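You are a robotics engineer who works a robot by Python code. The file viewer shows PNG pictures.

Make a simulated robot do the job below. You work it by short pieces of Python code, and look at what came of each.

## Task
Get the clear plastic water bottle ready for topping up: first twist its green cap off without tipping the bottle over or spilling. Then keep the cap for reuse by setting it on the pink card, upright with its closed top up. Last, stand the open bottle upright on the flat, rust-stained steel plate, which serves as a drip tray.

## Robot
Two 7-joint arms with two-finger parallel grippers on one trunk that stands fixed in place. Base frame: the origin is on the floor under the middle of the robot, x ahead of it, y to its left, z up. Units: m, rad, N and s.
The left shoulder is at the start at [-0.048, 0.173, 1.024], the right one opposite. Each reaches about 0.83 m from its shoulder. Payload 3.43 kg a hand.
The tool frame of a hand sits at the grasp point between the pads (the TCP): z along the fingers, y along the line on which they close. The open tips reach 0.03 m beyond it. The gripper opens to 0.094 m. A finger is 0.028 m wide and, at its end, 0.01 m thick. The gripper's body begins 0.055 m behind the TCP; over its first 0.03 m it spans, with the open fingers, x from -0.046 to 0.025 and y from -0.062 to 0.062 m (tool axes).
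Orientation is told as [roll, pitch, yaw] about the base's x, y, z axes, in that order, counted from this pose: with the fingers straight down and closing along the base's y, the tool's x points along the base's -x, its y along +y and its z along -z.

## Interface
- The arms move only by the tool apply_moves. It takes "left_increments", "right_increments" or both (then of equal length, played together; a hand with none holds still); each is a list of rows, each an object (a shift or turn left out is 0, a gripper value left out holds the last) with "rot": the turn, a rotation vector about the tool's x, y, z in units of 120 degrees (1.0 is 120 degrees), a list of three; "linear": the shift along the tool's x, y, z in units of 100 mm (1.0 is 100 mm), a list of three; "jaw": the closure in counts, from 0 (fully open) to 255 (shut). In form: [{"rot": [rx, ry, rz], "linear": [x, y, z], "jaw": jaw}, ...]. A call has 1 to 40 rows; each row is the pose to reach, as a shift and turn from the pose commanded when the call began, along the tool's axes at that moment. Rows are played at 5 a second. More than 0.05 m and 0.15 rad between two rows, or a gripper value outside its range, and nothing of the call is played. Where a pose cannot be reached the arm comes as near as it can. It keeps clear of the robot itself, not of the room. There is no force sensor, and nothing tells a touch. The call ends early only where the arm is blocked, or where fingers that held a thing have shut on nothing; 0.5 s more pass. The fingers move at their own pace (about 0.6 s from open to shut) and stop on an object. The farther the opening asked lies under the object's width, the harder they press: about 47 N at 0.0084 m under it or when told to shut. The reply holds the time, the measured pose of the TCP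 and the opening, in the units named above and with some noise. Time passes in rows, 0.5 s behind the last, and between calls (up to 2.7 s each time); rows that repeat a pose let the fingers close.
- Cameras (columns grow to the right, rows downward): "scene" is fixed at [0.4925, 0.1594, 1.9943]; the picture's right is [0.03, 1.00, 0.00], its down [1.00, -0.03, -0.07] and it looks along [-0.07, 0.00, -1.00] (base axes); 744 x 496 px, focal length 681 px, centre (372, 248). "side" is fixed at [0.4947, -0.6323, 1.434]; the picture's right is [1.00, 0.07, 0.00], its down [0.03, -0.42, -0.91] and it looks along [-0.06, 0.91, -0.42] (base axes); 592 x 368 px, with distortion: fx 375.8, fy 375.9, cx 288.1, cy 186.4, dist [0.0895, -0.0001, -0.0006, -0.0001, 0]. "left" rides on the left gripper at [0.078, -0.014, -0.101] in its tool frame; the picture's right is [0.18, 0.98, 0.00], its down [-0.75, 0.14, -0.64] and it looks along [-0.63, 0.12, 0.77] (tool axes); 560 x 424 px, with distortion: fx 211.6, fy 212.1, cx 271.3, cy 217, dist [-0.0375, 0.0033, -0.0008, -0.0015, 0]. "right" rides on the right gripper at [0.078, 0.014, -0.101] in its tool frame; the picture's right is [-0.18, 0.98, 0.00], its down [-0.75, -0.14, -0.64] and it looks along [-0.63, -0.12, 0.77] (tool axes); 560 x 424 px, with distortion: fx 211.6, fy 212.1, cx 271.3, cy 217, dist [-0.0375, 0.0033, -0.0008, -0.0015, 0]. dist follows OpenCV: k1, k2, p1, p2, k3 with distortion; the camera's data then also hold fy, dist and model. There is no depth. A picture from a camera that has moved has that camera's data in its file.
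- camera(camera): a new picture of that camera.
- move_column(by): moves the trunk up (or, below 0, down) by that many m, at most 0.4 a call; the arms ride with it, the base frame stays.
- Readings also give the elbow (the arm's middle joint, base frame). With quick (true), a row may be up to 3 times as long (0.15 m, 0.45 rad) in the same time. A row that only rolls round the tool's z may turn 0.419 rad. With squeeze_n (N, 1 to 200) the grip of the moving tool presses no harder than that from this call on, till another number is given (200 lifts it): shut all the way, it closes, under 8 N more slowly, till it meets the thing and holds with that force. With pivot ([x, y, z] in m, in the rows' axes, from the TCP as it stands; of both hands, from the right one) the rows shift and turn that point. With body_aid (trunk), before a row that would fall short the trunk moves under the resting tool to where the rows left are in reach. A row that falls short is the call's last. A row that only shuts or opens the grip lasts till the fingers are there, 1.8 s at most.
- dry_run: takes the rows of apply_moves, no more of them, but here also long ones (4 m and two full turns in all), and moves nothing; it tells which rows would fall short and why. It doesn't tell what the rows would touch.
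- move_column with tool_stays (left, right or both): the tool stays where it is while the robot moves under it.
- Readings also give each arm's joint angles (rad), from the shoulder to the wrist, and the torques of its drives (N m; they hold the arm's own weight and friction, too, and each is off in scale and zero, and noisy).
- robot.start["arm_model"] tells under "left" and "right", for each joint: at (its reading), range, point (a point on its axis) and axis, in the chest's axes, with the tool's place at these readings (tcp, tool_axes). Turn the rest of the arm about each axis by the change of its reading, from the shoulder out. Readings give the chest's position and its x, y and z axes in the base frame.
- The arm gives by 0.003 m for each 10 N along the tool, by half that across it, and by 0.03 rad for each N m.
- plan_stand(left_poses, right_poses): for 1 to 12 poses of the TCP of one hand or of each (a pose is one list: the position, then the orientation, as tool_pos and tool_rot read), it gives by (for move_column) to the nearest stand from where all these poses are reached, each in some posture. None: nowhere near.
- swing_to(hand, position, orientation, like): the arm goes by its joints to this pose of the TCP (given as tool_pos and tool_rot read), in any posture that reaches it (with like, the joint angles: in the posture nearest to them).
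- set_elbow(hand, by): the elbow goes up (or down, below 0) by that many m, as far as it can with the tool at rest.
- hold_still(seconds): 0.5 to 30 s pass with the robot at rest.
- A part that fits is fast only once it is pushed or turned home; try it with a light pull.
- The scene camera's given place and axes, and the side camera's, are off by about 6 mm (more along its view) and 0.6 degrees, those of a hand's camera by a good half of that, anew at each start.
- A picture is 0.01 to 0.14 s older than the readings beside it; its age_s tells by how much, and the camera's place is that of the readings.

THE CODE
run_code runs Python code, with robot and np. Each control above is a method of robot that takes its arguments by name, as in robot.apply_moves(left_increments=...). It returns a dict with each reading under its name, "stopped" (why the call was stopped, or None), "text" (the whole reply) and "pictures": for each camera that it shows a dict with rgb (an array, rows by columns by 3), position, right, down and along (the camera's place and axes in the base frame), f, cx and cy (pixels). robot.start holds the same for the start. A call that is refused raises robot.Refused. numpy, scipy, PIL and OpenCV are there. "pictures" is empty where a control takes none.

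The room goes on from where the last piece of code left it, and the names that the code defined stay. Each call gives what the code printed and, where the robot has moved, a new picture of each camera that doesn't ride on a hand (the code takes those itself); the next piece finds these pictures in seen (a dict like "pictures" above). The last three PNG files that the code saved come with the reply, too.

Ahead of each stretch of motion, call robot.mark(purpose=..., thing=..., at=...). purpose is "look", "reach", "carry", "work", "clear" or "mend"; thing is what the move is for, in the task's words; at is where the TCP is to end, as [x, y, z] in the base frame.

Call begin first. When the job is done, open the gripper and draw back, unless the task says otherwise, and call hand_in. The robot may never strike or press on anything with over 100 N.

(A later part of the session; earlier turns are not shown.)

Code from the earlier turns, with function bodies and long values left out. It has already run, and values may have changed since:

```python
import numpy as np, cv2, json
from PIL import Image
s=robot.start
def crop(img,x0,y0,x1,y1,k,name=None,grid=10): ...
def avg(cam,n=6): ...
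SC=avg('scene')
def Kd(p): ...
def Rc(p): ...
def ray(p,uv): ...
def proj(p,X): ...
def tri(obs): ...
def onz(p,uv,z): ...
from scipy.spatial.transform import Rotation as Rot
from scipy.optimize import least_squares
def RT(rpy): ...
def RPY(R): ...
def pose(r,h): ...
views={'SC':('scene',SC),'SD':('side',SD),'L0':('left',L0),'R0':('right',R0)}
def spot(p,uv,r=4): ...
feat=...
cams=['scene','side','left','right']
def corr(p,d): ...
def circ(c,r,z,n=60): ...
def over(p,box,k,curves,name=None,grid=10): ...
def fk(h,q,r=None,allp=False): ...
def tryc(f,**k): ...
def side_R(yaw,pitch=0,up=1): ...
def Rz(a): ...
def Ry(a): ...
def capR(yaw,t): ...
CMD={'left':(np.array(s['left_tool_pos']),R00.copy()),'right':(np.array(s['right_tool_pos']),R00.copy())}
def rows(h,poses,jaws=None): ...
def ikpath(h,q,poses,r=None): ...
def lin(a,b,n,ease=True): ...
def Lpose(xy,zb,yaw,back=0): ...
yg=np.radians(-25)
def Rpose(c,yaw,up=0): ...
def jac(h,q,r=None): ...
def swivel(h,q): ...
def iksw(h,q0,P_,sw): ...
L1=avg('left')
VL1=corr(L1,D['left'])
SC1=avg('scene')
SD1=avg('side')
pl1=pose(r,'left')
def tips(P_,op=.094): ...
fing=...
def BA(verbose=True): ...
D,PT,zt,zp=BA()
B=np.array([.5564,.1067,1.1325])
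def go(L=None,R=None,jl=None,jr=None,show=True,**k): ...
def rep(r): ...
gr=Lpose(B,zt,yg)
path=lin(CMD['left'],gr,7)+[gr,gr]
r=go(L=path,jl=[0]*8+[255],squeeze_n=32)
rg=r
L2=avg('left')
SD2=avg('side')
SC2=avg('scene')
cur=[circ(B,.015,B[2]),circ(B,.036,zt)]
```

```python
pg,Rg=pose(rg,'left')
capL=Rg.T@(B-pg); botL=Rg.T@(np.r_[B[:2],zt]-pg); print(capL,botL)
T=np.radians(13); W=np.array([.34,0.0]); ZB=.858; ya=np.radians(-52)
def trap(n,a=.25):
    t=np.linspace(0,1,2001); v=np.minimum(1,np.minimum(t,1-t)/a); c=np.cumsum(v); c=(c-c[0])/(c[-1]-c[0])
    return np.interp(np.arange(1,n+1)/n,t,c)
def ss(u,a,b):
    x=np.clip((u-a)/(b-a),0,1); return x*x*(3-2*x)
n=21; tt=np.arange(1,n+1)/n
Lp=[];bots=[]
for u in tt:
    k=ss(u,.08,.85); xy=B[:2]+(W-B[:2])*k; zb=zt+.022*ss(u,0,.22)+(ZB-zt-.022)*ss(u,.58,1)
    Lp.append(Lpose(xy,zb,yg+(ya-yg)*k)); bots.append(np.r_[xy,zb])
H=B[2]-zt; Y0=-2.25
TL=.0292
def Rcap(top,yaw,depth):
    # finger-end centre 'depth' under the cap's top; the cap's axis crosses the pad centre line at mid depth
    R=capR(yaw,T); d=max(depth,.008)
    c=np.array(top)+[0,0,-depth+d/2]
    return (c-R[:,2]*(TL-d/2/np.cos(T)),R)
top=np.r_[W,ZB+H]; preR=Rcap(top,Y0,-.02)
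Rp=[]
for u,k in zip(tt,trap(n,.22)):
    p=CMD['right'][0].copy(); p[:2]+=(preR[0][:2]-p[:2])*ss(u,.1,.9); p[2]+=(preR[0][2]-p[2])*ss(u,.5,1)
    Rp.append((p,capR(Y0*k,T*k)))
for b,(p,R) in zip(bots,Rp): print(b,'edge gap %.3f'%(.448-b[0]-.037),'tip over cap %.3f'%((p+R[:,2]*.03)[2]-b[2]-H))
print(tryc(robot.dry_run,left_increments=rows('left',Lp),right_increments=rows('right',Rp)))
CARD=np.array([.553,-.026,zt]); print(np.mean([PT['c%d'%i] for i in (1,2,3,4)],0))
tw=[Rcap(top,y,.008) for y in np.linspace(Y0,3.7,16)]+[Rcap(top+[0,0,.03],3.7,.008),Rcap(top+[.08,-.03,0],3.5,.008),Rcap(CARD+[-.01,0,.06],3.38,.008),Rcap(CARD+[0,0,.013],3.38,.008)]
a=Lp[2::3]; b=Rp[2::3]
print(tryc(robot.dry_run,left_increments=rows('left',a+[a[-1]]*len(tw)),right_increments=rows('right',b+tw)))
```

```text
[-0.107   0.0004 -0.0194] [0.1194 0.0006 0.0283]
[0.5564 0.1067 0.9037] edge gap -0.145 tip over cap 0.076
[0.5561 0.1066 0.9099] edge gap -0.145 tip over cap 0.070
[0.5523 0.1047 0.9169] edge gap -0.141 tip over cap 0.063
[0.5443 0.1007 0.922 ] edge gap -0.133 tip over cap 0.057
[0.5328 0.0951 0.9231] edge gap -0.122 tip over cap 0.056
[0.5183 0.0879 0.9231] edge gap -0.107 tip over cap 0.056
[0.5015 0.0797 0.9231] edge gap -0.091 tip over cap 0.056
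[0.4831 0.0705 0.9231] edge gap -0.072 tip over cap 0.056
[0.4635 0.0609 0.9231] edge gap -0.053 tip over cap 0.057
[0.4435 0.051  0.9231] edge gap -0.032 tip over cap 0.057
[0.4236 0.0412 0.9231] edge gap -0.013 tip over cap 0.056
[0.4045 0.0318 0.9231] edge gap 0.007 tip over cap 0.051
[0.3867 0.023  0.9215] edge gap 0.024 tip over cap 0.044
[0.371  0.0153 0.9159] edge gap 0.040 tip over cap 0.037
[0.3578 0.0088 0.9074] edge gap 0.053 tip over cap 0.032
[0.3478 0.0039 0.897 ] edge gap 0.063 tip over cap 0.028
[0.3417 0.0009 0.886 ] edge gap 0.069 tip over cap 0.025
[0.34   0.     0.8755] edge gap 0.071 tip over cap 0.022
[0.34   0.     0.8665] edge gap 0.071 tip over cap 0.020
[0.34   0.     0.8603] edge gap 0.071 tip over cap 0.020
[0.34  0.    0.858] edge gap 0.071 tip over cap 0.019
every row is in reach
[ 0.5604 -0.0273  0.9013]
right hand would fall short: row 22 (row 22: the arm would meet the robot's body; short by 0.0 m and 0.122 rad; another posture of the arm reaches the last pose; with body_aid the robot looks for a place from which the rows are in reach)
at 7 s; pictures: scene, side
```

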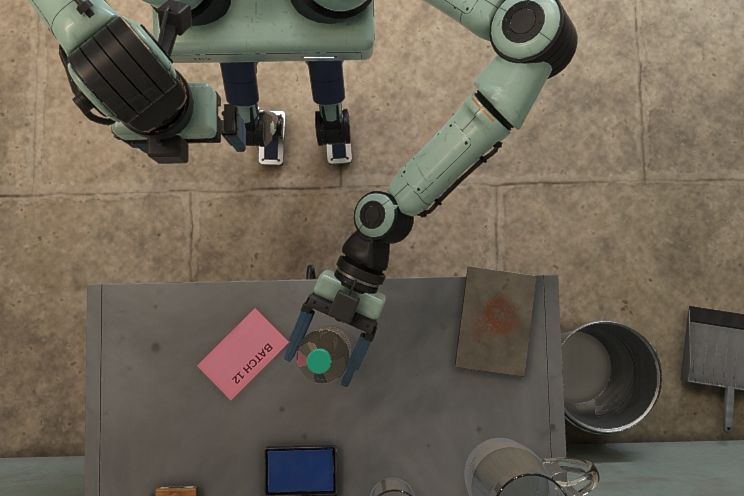

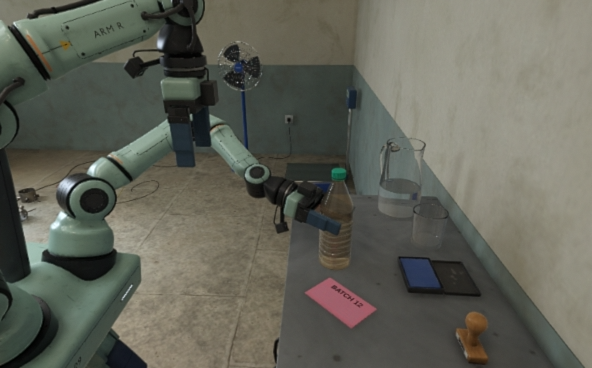

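```python
for Y1 in (3.6,3.5,3.4,3.2):
    tw=[Rcap(top,y,.008) for y in np.linspace(Y0,Y1,16)]+[Rcap(top+[0,0,.03],Y1,.008),Rcap(top+[.08,-.03,0],3.3,.008),Rcap(CARD+[-.01,0,.06],3.25,.008),Rcap(CARD+[0,0,.013],3.25,.008)]
    print(Y1,tryc(robot.dry_run,left_increments=rows('left',a+[a[-1]]*len(tw)),right_increments=rows('right',b+tw)))
for y in (-2.35,-2.45,-2.55):
    print(y,tryc(robot.dry_run,left_increments=rows('left',a+[a[-1]]),right_increments=rows('right',b+[Rcap(top,y,.008)])))
print(ikpath('right',s['right_joint angles'],b+tw).round(2))
```

```text
3.6 right hand would fall short: row 22, 23 (row 22: the arm would meet the robot's body; short by 0.0 m and 0.209 rad; another posture of the arm reaches the last pose; with body_aid the robot looks for a place from which the rows are in reach)
3.5 every row is in reach
3.4 right hand would fall short: row 24 (row 24: the arm would meet the robot's body; short by 0.024 m and 0.017 rad; another posture of the arm reaches the last pose; with body_aid the robot looks for a place from which the rows are in reach)
3.2 right hand would fall short: row 23, 24, 25 (row 23: the arm would meet the robot's body; short by 0.0 m and 0.227 rad; another posture of the arm reaches the last pose; with body_aid the robot looks for a place from which the rows are in reach)
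-2.35 every row is in reach
-2.45 every row is in reach
-2.55 every row is in reach
[[-0.83  0.3  -0.06  1.1  -0.33  1.89  0.81  0.  ]
 [-0.84  0.33 -0.11  1.05 -0.27  1.91  1.15  0.  ]
 [-0.85  0.36 -0.18  1.   -0.21  1.9   1.53  0.  ]
 [-0.87  0.36 -0.24  1.02 -0.15  1.83  1.92  0.  ]
 [-0.91  0.29 -0.3   1.23 -0.14  1.6   2.32  0.  ]
 [-0.96  0.24 -0.36  1.46 -0.19  1.37  2.71  0.  ]
 [-0.98  0.22 -0.38  1.55 -0.21  1.27  2.86  0.  ]
 [-0.97  0.22 -0.39  1.64 -0.22  1.18  2.86  0.  ]
 [-0.88  0.24 -0.35  1.59 -0.14  1.23  2.43  0.  ]
 [-0.81  0.28 -0.3   1.52 -0.08  1.32  2.03  0.  ]
 [-0.74  0.34 -0.25  1.43 -0.06  1.42  1.66  0.  ]
 [-0.7   0.4  -0.19  1.34 -0.07  1.53  1.31  0.  ]
 [-0.66  0.46 -0.13  1.26 -0.12  1.63  0.99  0.  ]
 [-0.65  0.51 -0.07  1.2  -0.19  1.7   0.67  0.  ]
 [-0.64  0.54 -0.01  1.17 -0.27  1.75  0.35  0.  ]
 [-0.64  0.55  0.05  1.18 -0.37  1.77  0.04  0.  ]
 [-0.64  0.54  0.11  1.22 -0.46  1.76 -0.27  0.  ]
 [-0.63  0.51  0.17  1.29 -0.54  1.72 -0.57  0.  ]
 [-0.6   0.46  0.23  1.37 -0.61  1.65 -0.88  0.  ]
 [-0.56  0.41  0.29  1.46 -0.65  1.57 -1.2   0.  ]
 [-0.51  0.35  0.35  1.54 -0.67  1.48 -1.53  0.  ]
 [-0.44  0.3   0.41  1.61 -0.66  1.38 -1.89  0.  ]
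 [-0.36  0.26  0.46  1.65 -0.62  1.3  -2.27  0.  ]
 [-0.38  0.26  0.47  1.55 -0.61  1.4  -2.3   0.  ]
 [-0.27  0.4   0.43  1.38 -0.63  1.34 -2.58  0.  ]
 [-0.23  0.84  0.34  0.99 -0.73  1.23 -2.66  0.  ]
 [-0.2   0.91  0.33  1.   -0.75  1.14 -2.65  0.  ]]
at 7 s; pictures: scene, side
```

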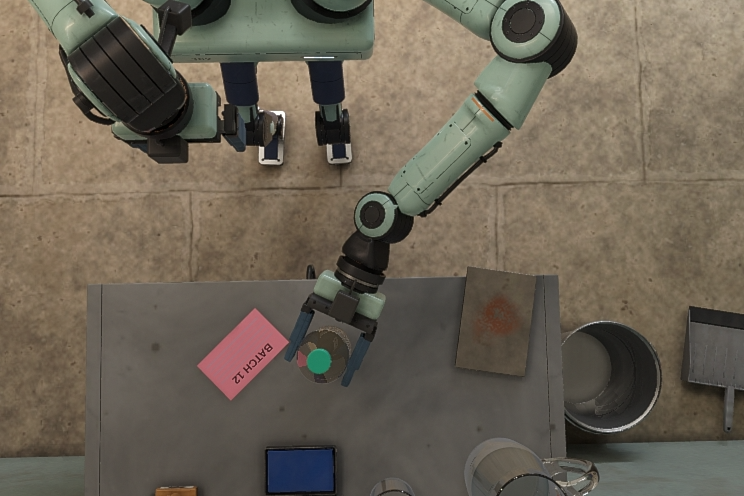

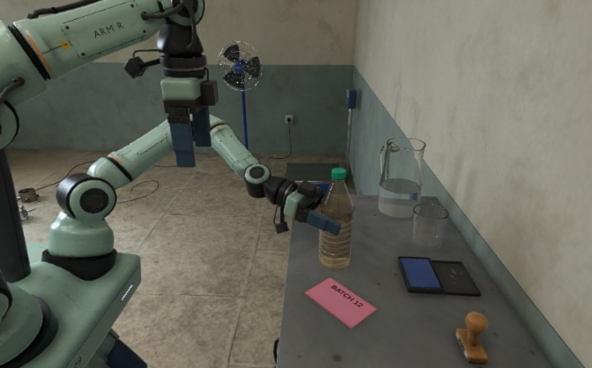

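```python
d=robot.dry_run(right_increments=rows('right',b)); print({k:v for k,v in d.items() if k!='pictures'})
def trial(W,ZB,Y0,Y1,ya=ya,left=True,nt=20,YC=3.25):
    top=np.r_[W,ZB+H]
    b=[]
    preR=Rcap(top,Y0,-.02)
    for k in (.25,.5,.75,1): b.append((CMD['right'][0]+(preR[0]-CMD['right'][0])*k,capR(Y0*k,T*k)))
    tw=[Rcap(top,y,.008) for y in np.linspace(Y0,Y1,nt)]+[Rcap(top+[0,0,.025],Y1,.008),Rcap(top+[.08,-.03,0],(Y1+YC)/2,.008),Rcap(CARD+[-.01,0,.06],YC,.008),Rcap(CARD+[0,0,.013],YC,.008)]
    k={}
    if left: k['left_increments']=rows('left',[Lpose(W,ZB,ya)]*(len(b)+len(tw)))
    return tryc(robot.dry_run,right_increments=rows('right',b+tw),**k)[:150]
for Y1 in (2.6,2.9,3.2,3.4,3.6):
    print(Y1,'L',trial(W,ZB,Y0,Y1)); print(Y1,'noL',trial(W,ZB,Y0,Y1,left=False))
```

```text
{'stopped': None, 'text': 'every row is in reach', 'every row is in reach': ''}
2.6 L every row is in reach
2.6 noL every row is in reach
2.9 L every row is in reach
2.9 noL every row is in reach
3.2 L every row is in reach
3.2 noL every row is in reach
3.4 L every row is in reach
3.4 noL every row is in reach
3.6 L every row is in reach
3.6 noL every row is in reach
at 7 s; pictures: scene, side
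```

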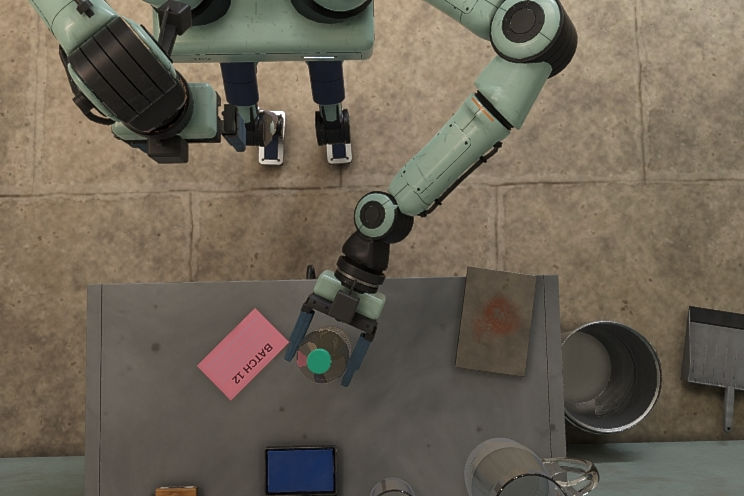

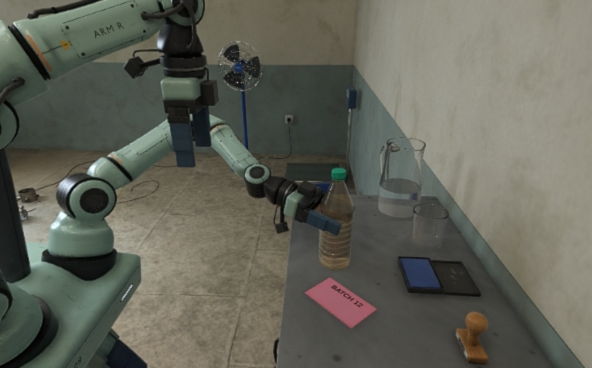

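```python
robot.mark(purpose='reach',thing='green cap (left hand brings the bottle into reach)',at=Rcap(top,Y0,.008)[0].tolist())
r=go(L=Lp,R=Rp,jr=[105*ss(u,.2,.8) for u in tt])
print(r['text'])
ra=r
R3=avg('right');SD3=avg('side');SC3=avg('scene');L3=avg('left')
pa,Ra=pose(r,'left'); topE=pa+Ra@capL; botE=pa+Ra@botL; print(topE,botE)
cur=[circ(topE,.015,topE[2]),circ(botE,.036,botE[2]),tips(pose(r,'right'),r['right_opening'])]
over(corr(R3,D['right']),(170,70,370,250),6,cur,'o1.png');
over(corr(SD3,D['side']),(160,150,290,340),6,cur,'o2.png');
crop(np.hstack([L2['rgb'][:280,140:420],L3['rgb'][:280,140:420]]),0,0,560,280,2,'o3.png',grid=40);
```

```text
t 11.4 chest [-0.0779, -0.0, 1.0276]
left [0.338  0.0047 0.9795] err mm [ 1.   0.8 -1.5] rot [ 0.005  0.004 -0.002] open 0.0738 
  q [1.028, 0.841, 1.328, 2.506, -0.211, -0.469, -1.129] tau [-3.47, -9.61, 8.43, -1.59, -0.86, -0.86, -0.04]
right [ 0.3374 -0.006   1.1384] err mm [ 0.9 -1.6  0.5] rot [-0.002 -0.002 -0.001] open 0.0558 
  q [-0.965, 0.215, -0.363, 1.555, -0.222, 1.267, 2.861] tau [-3.44, -6.98, 1.85, -6.72, 0.1, -0.34, 0.03]
time: 11.4
left_tool_pos: [0.338, 0.0047, 0.9795]
left_tool_rot: [0.001, -1.355, -0.911]
left_opening: 0.0738
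left_joint angles: [1.028, 0.841, 1.328, 2.506, -0.211, -0.469, -1.129]
left_joint torques: [-3.47, -9.61, 8.43, -1.59, -0.86, -0.86, -0.04]
left_elbow: [0.1237, 0.425, 1.1349]
right_tool_pos: [0.3374, -0.006, 1.1384]
right_tool_rot: [0.003, 0.227, -2.25]
right_opening: 0.0558
right_joint angles: [-0.965, 0.215, -0.363, 1.555, -0.222, 1.267, 2.861]
right_joint torques: [-3.44, -6.98, 1.85, -6.72, 0.1, -0.34, 0.03]
right_elbow: [0.059, -0.2083, 1.3293]
left joints allow a turn about the tool's z of: [2.793, -5.934]
right joints allow a turn about the tool's z of: [0.175, -5.934]
trunk travel left (down, up): [-0.299, 0.036]
chest position: [-0.0779, -0.0, 1.0276]
chest axes: [[0.9923, 0.0, -0.1238], [0.0, 1.0, 0.0001], [0.1238, -0.0001, 0.9923]]
[0.3407 0.0018 1.0882] [0.3398 0.0034 0.8568]
at 11 s; pictures: scene, side, o1.png, o2.png, o3.png
```

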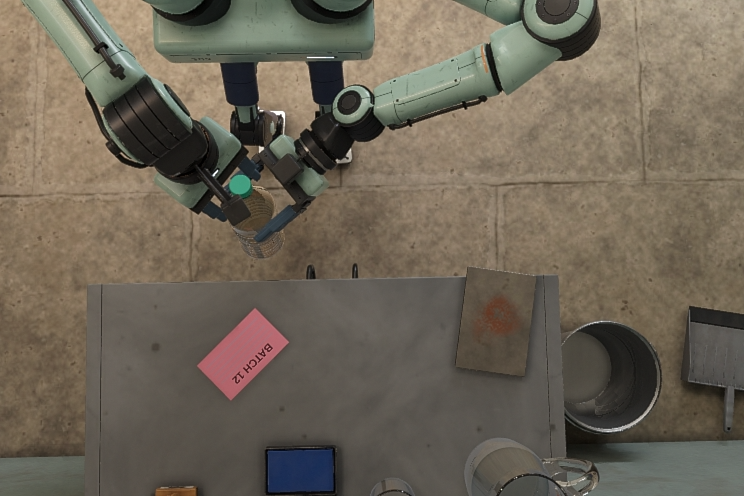

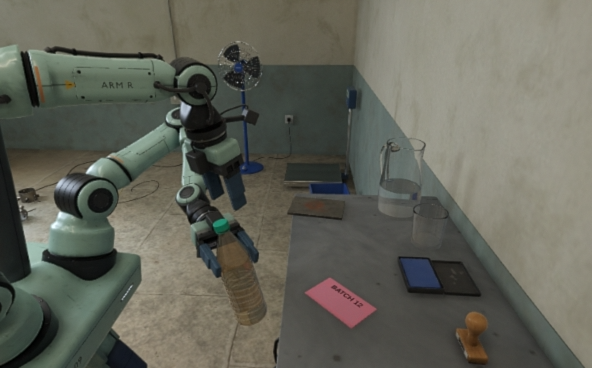

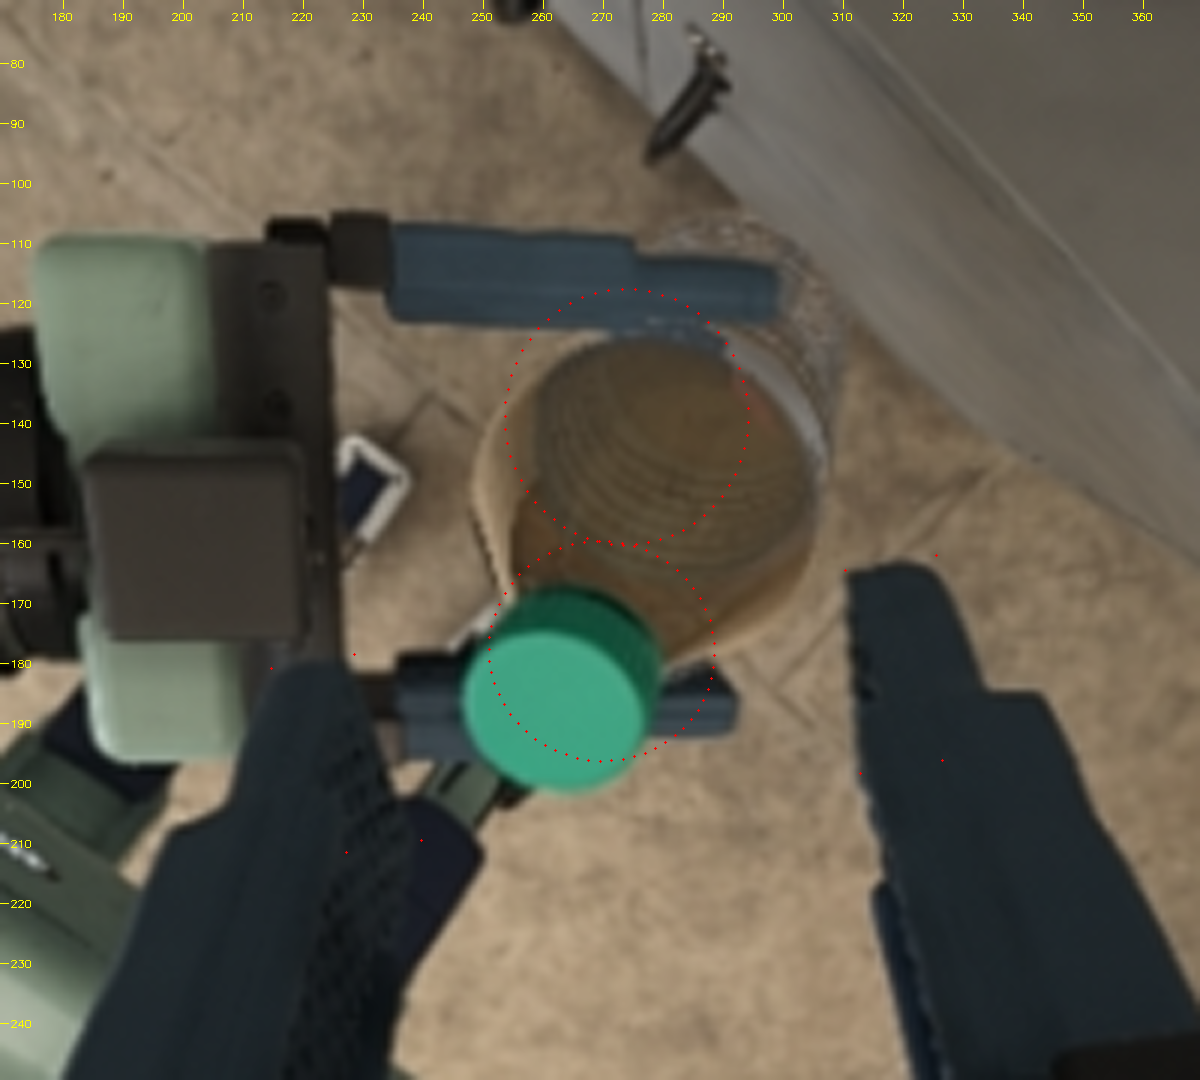

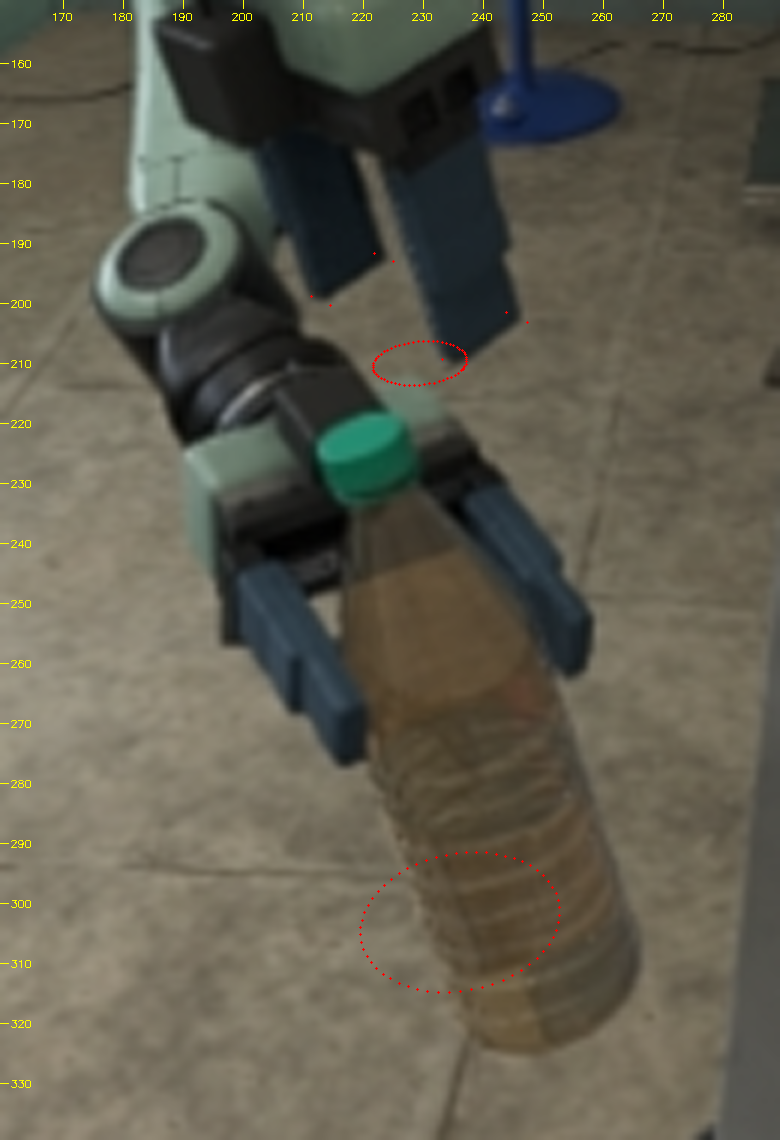

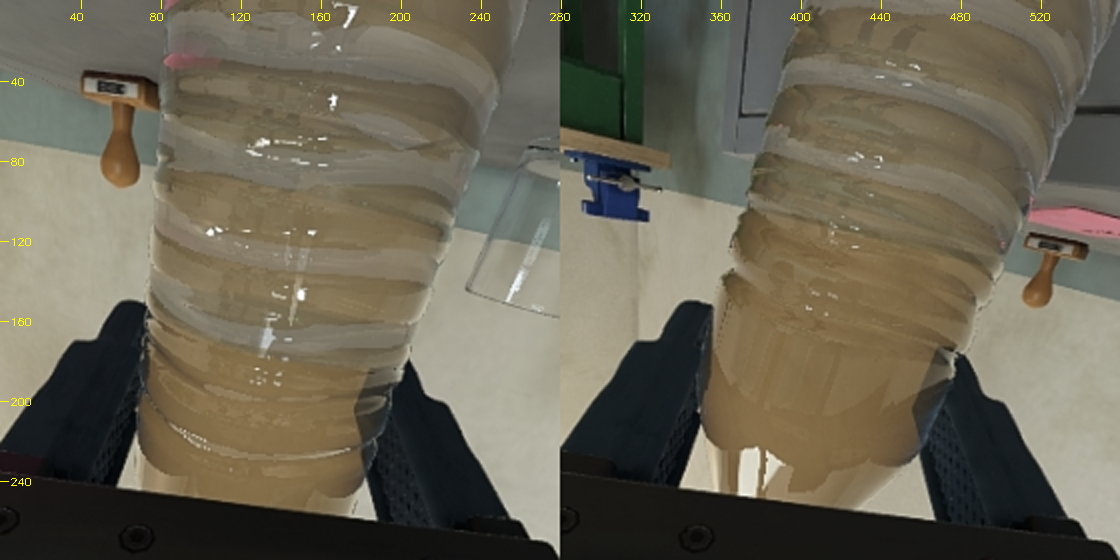

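```python
R4=avg('right');SD4=avg('side');SC4=avg('scene');L4=avg('left')
for a_,b_ in((R3,R4),(SD3,SD4),(SC3,SC4),(L3,L4)): print(np.abs(a_['rgb'].astype(int)-b_['rgb']).max(),np.abs(a_['rgb'].astype(int)-b_['rgb']).mean(),a_['position']-b_['position'])
v4={'R':corr(R4,D['right']),'SD':corr(SD4,D['side']),'SC':corr(SC4,D['scene']),'L':corr(L4,D['left'])}
crop(SC4['rgb'],190,130,335,270,7,'o3.png')
topM,e=tri([(v4['R'],(262.3,188)),(v4['SD'],(220,222.3)),(v4['SC'],(239.5,184.3))]); print(topM,e)
botM,e=tri([(v4['R'],(290,125)),(v4['SD'],(249.7,312)),(v4['SC'],(263,238))]); print(botM,e,np.linalg.norm(topM-botM))
ax=(topM-botM)/np.linalg.norm(topM-botM); print(ax,np.degrees(np.arccos(ax[2])),'in tool',Ra.T@ax,Ra.T@(topM-pa),Ra.T@(botM-pa))
def ring(c,ax,r,n=60):
    u=np.cross(ax,[0,1,0]);u/=np.linalg.norm(u);v=np.cross(ax,u);a=np.linspace(0,2*np.pi,n); return c+r*(np.outer(np.cos(a),u)+np.outer(np.sin(a),v))
def bott(top,ax): return [ring(top,ax,.015),ring(top-ax*H,ax,.036),ring(top-ax*(H-.15),ax,.036),ring(top-ax*(H-.08),ax,.036)]
cur=bott(topM,ax)+[tips((pa,Ra),.0738)]
over(v4['SD'],(180,200,290,340),8,cur,'o2.png');over(v4['L'],(150,0,420,270),4,cur,'o1.png');
for rr in (rg,ra):
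    q=np.array(rr['left_joint angles']); J=jac('left',q,rr); print(J[2].round(3),rr['left_joint torques'],(np.array(rr['left_joint torques'])/J[2]).round(1))
```

```text
8 2.226298573674753 [0. 0. 0.]
2 0.3483952702702703 [0. 0. 0.]
3 0.3473613278991791 [0. 0. 0.]
10 3.6172941936208445 [0. 0. 0.]
[ 0.3215 -0.0024  1.0622] [np.float64(0.0011848096364706362), np.float64(0.0007015342939311307), np.float64(0.0007899590920891209)]
[ 0.3729 -0.0034  0.8389] [np.float64(0.0033358362262136915), np.float64(0.0032370536355242185), np.float64(0.00015801054685807468)] 0.22918129658765424
[-0.2242  0.0042  0.9745] 12.960374804123335 in tool [-0.9218 -0.1743 -0.3463] [-0.0798 -0.0174 -0.0221] [0.1314 0.0225 0.0573]
[-0.213 -0.354  0.458 -0.216 -0.074 -0.087 -0.   ] [-3.0, -13.48, 7.74, -3.48, -0.45, -0.61, 0.01] [  14.1   38.1   16.9   16.1    6.1    7.  -755.3]
[-0.152 -0.039  0.392 -0.089 -0.082 -0.086 -0.   ] [-3.47, -9.61, 8.43, -1.59, -0.86, -0.86, -0.04] [  22.9  243.8   21.5   17.8   10.5   10.  3047.2]
at 11 s; pictures: o3.png, o2.png, o1.png
```

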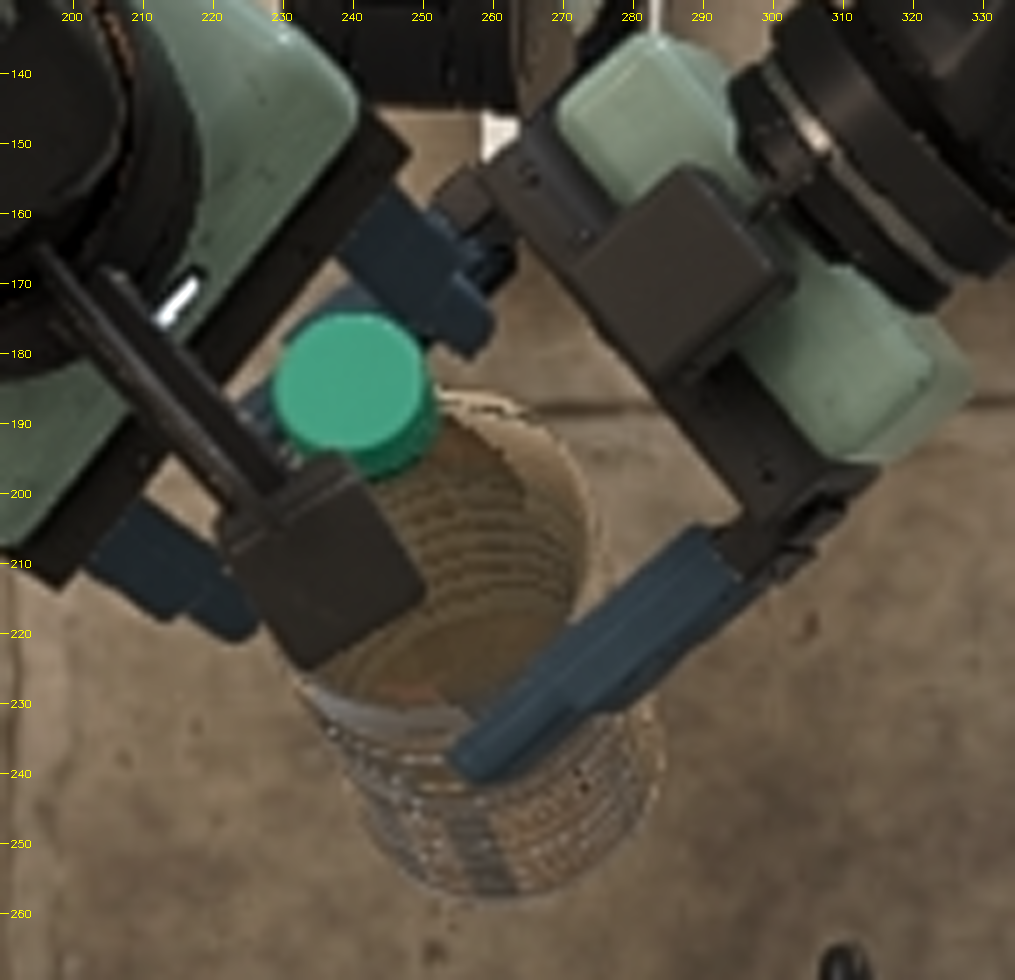

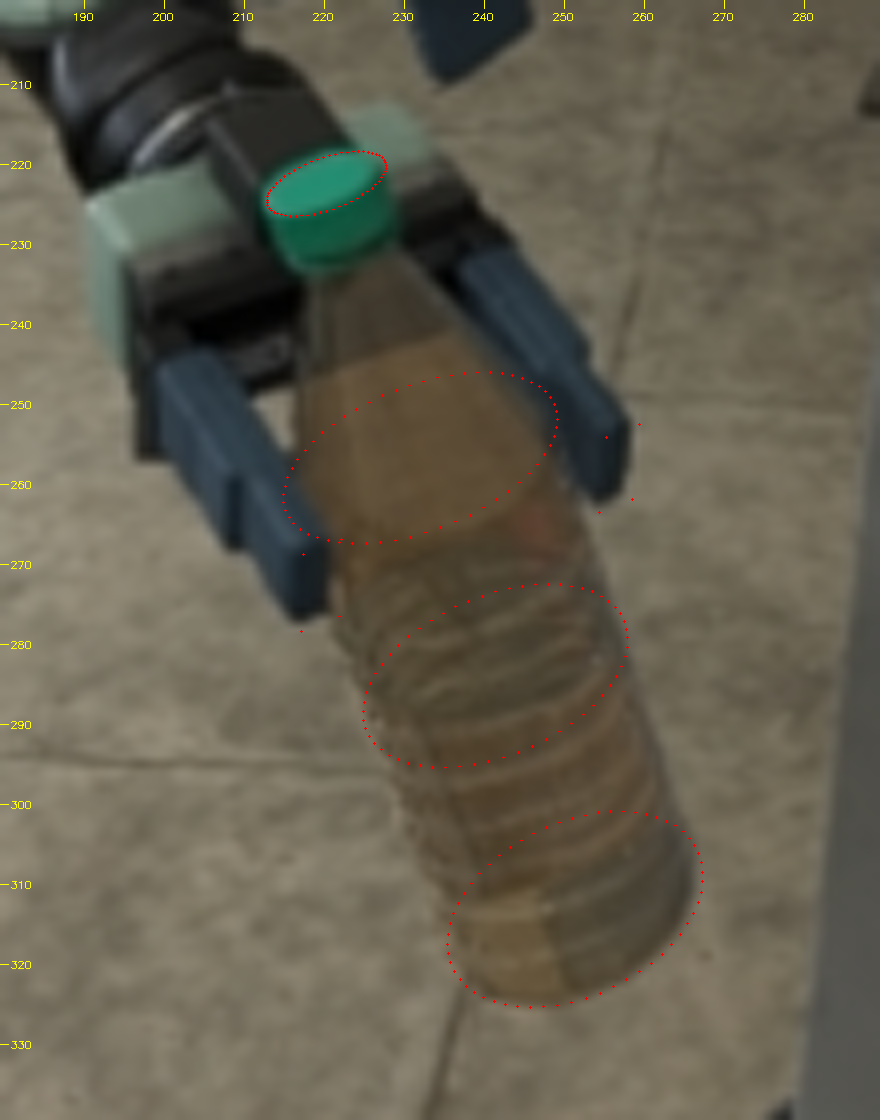

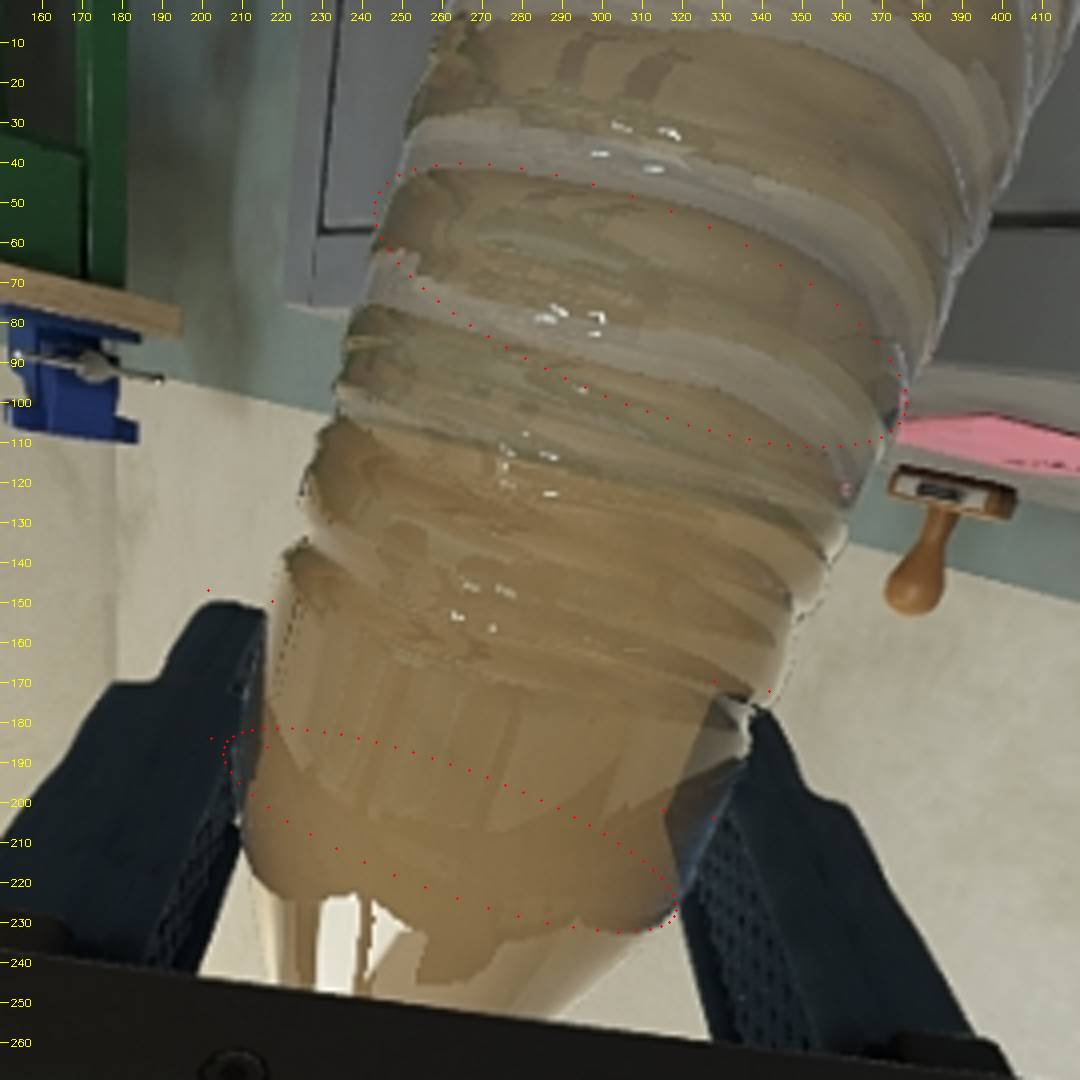

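```python
def toolcam(p,P_):
    q=dict(p); pp,R=P_; q['position']=R.T@(np.array(p['position'])-pp)
    for k in('right','down','along'): q[k]=R.T@np.array(p[k])
    return q
TC=toolcam(corr(L1,D['left']),pl1)
def rect(img,TC,x=.0137,ys=(-.08,.08),zs=(.04,-.06),k=8000):
    Y,Z=np.meshgrid(np.arange(ys[0],ys[1],1/k),np.arange(zs[0],zs[1],-1/k))
    u=proj(TC,np.c_[np.full(Y.size,x),Y.ravel(),Z.ravel()]).reshape(Y.shape+(2,)).astype(np.float32)
    return cv2.remap(img,u[...,0],u[...,1],cv2.INTER_CUBIC)
ims=[]
for nm,Lx,op in(('L1',L1,.0939),('L2',L2,.075),('L4',L4,.0738)):
    im=rect(Lx['rgb'],TC); g=im.astype(float).mean(2); o=[]
    for z in(.018,0,-.02,-.03,-.04,-.043):
        row=g[int((.04-z)*8000)]; th=(row[:20].mean()+35)/2; i=np.argmax(row<th); th=(row[-20:].mean()+35)/2; j=len(row)-np.argmax(row[::-1]<th)
        o.append((round((-.08+i/8000+op/2)*1e3,1),round((-.08+j/8000-op/2)*1e3,1)))
    print(nm,np.array(o).tolist())
    ims.append((255*(im/255.)**.55).astype(np.uint8))
for i,im in enumerate(ims): Image.fromarray(im).save('f%d.png'%i)
def green(p):
    a=p['rgb'].astype(float); w=np.clip((a[...,1]-a[...,0]-10)/40,0,1); return w
for p in (SC,SC1,SC2):
    w=green(p)[340:385,295:340]; yy,xx=np.mgrid[340:385,295:340]; print((w*xx).sum()/w.sum(),(w*yy).sum()/w.sum())
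```

```text
L1 [[-9.3, 9.8], [-11.9, 10.1], [-13.3, 13.7], [-13.9, 14.5], [-13.9, 14.5], [-14.0, 14.5]]
L2 [[-9.4, 9.8], [-11.4, 10.1], [-13.4, 13.9], [-13.9, 14.6], [-13.9, 14.5], [-13.9, 14.6]]
L4 [[-9.3, 10.0], [-10.8, 10.0], [-36.7, 13.8], [-13.8, 14.6], [-13.8, 14.6], [-13.8, 14.6]]
318.5324390365532 360.72408118486015
318.51664849866216 360.7524031315033
318.68440294451864 360.7206659750012
at 11 s; pictures: f0.png, f1.png, f2.png
```

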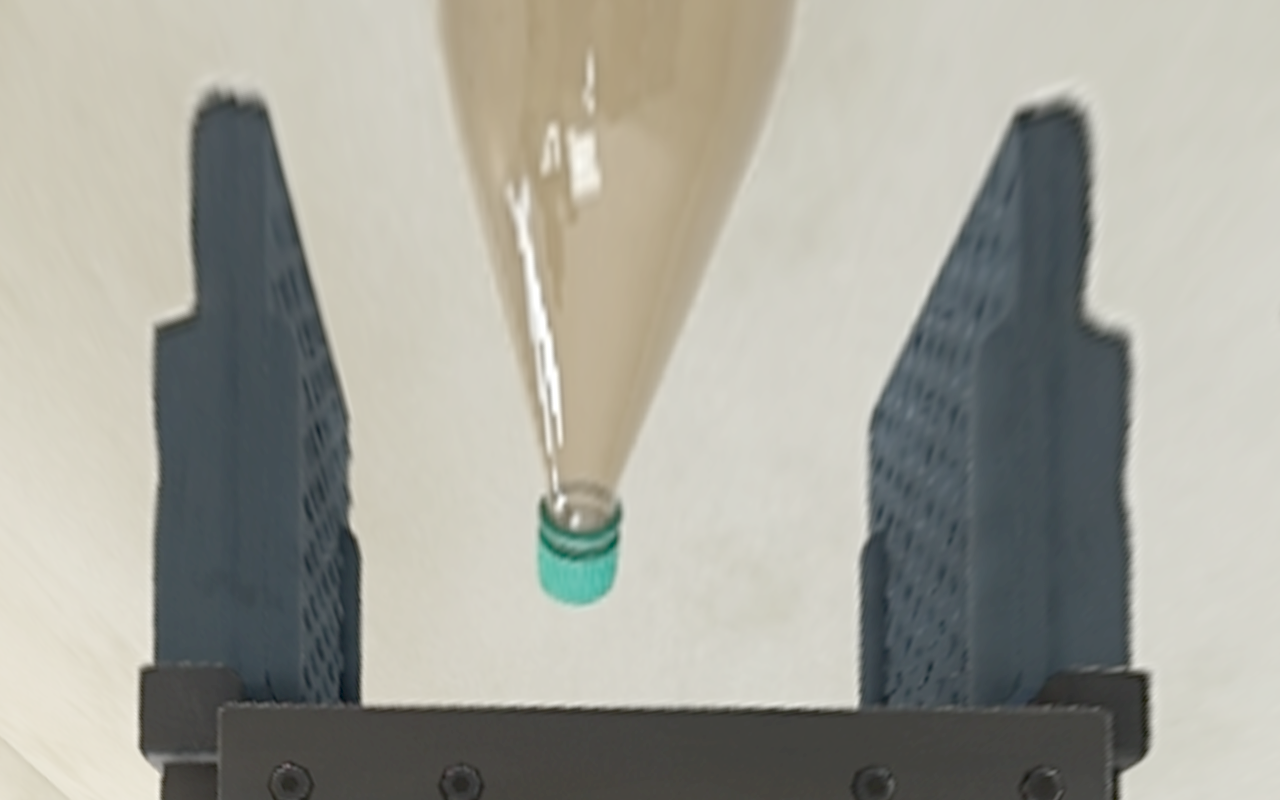

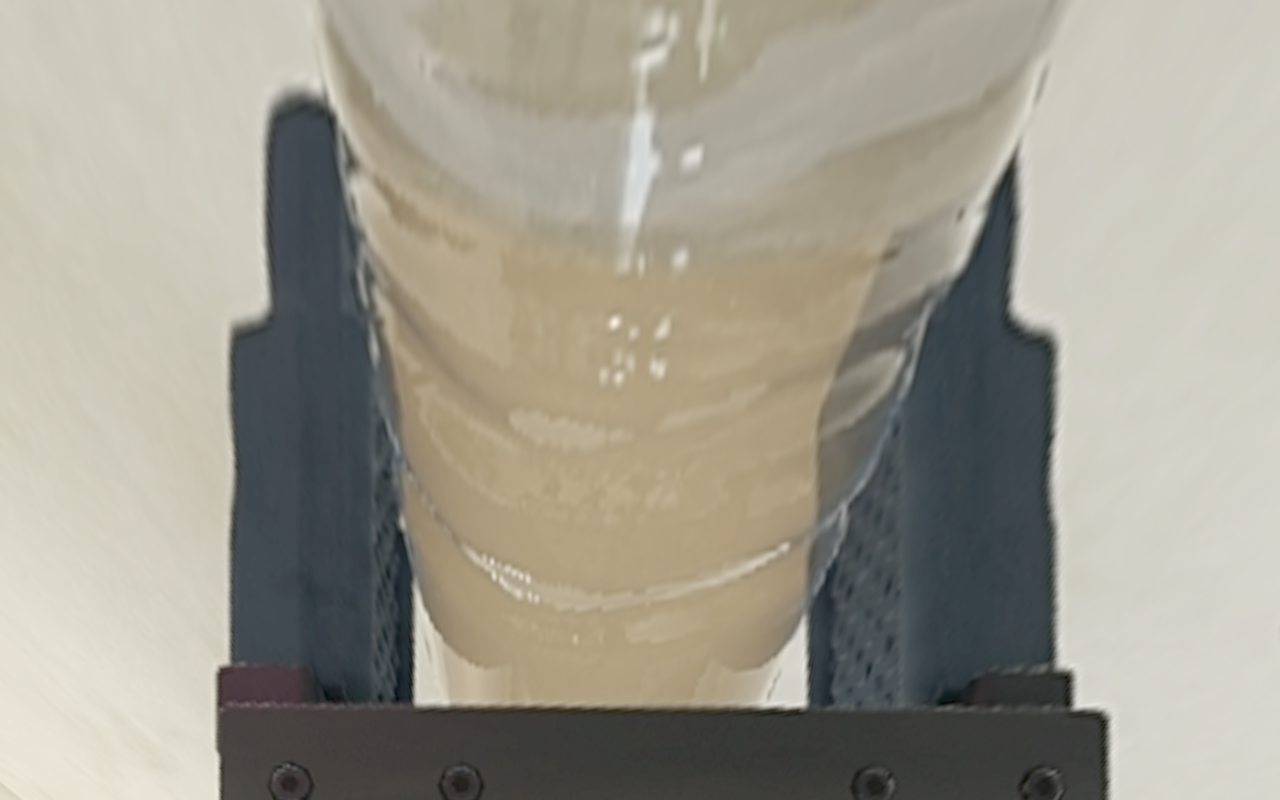

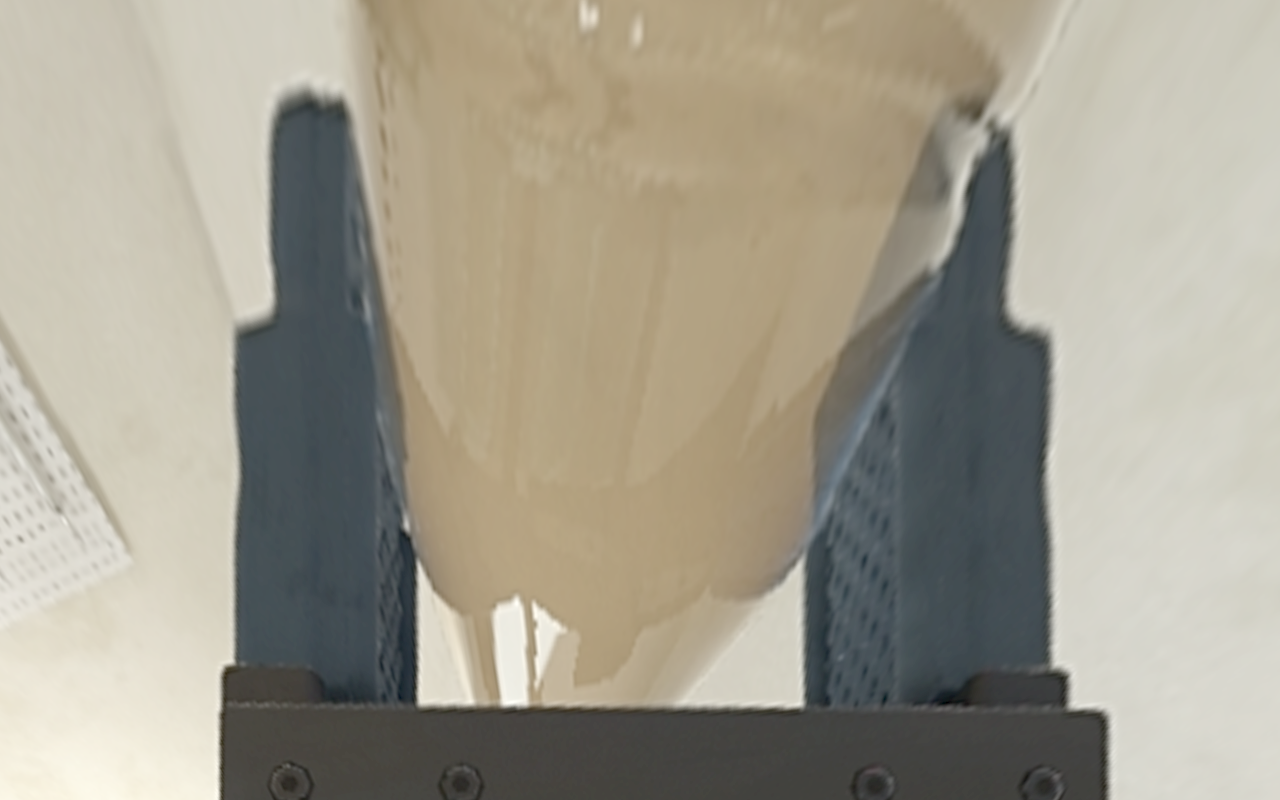

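```python
robot.mark(purpose='mend',thing='clear plastic water bottle',at=CMD['left'][0].tolist())
r=go(L=[CMD['left']],jl=[255],squeeze_n=200)
def look(cs=('right','side','scene','left'),n=4): return {c:corr(avg(c,n),D[c]) for c in cs}
v5=look(); r5=r
cur=bott(topM,ax)
over(v5['side'],(180,190,290,340),7,cur,'o2.png');over(v5['left'],(150,0,420,270),3,cur,'o1.png');over(v5['right'],(200,90,340,230),6,cur,'o3.png');
```

```text
t 13.1 chest [-0.0778, 0.0001, 1.0276]
left [0.338  0.0027 0.9807] err mm [ 1.  -1.2 -0.3] rot [-0.001 -0.    -0.001] open 0.072 
  q [1.033, 0.853, 1.335, 2.508, -0.201, -0.471, -1.147] tau [-3.22, -10.11, 8.66, -1.29, -0.79, -0.79, 0.01]
right [ 0.3374 -0.0058  1.1385] err mm [ 0.9 -1.4  0.6] rot [-0.002 -0.002  0.   ] open 0.0558 
  q [-0.965, 0.215, -0.361, 1.557, -0.222, 1.265, 2.859] tau [-3.68, -6.48, 1.86, -6.8, 0.11, -0.27, 0.07]
at 13 s; pictures: scene, side, o2.png, o1.png, o3.png
```

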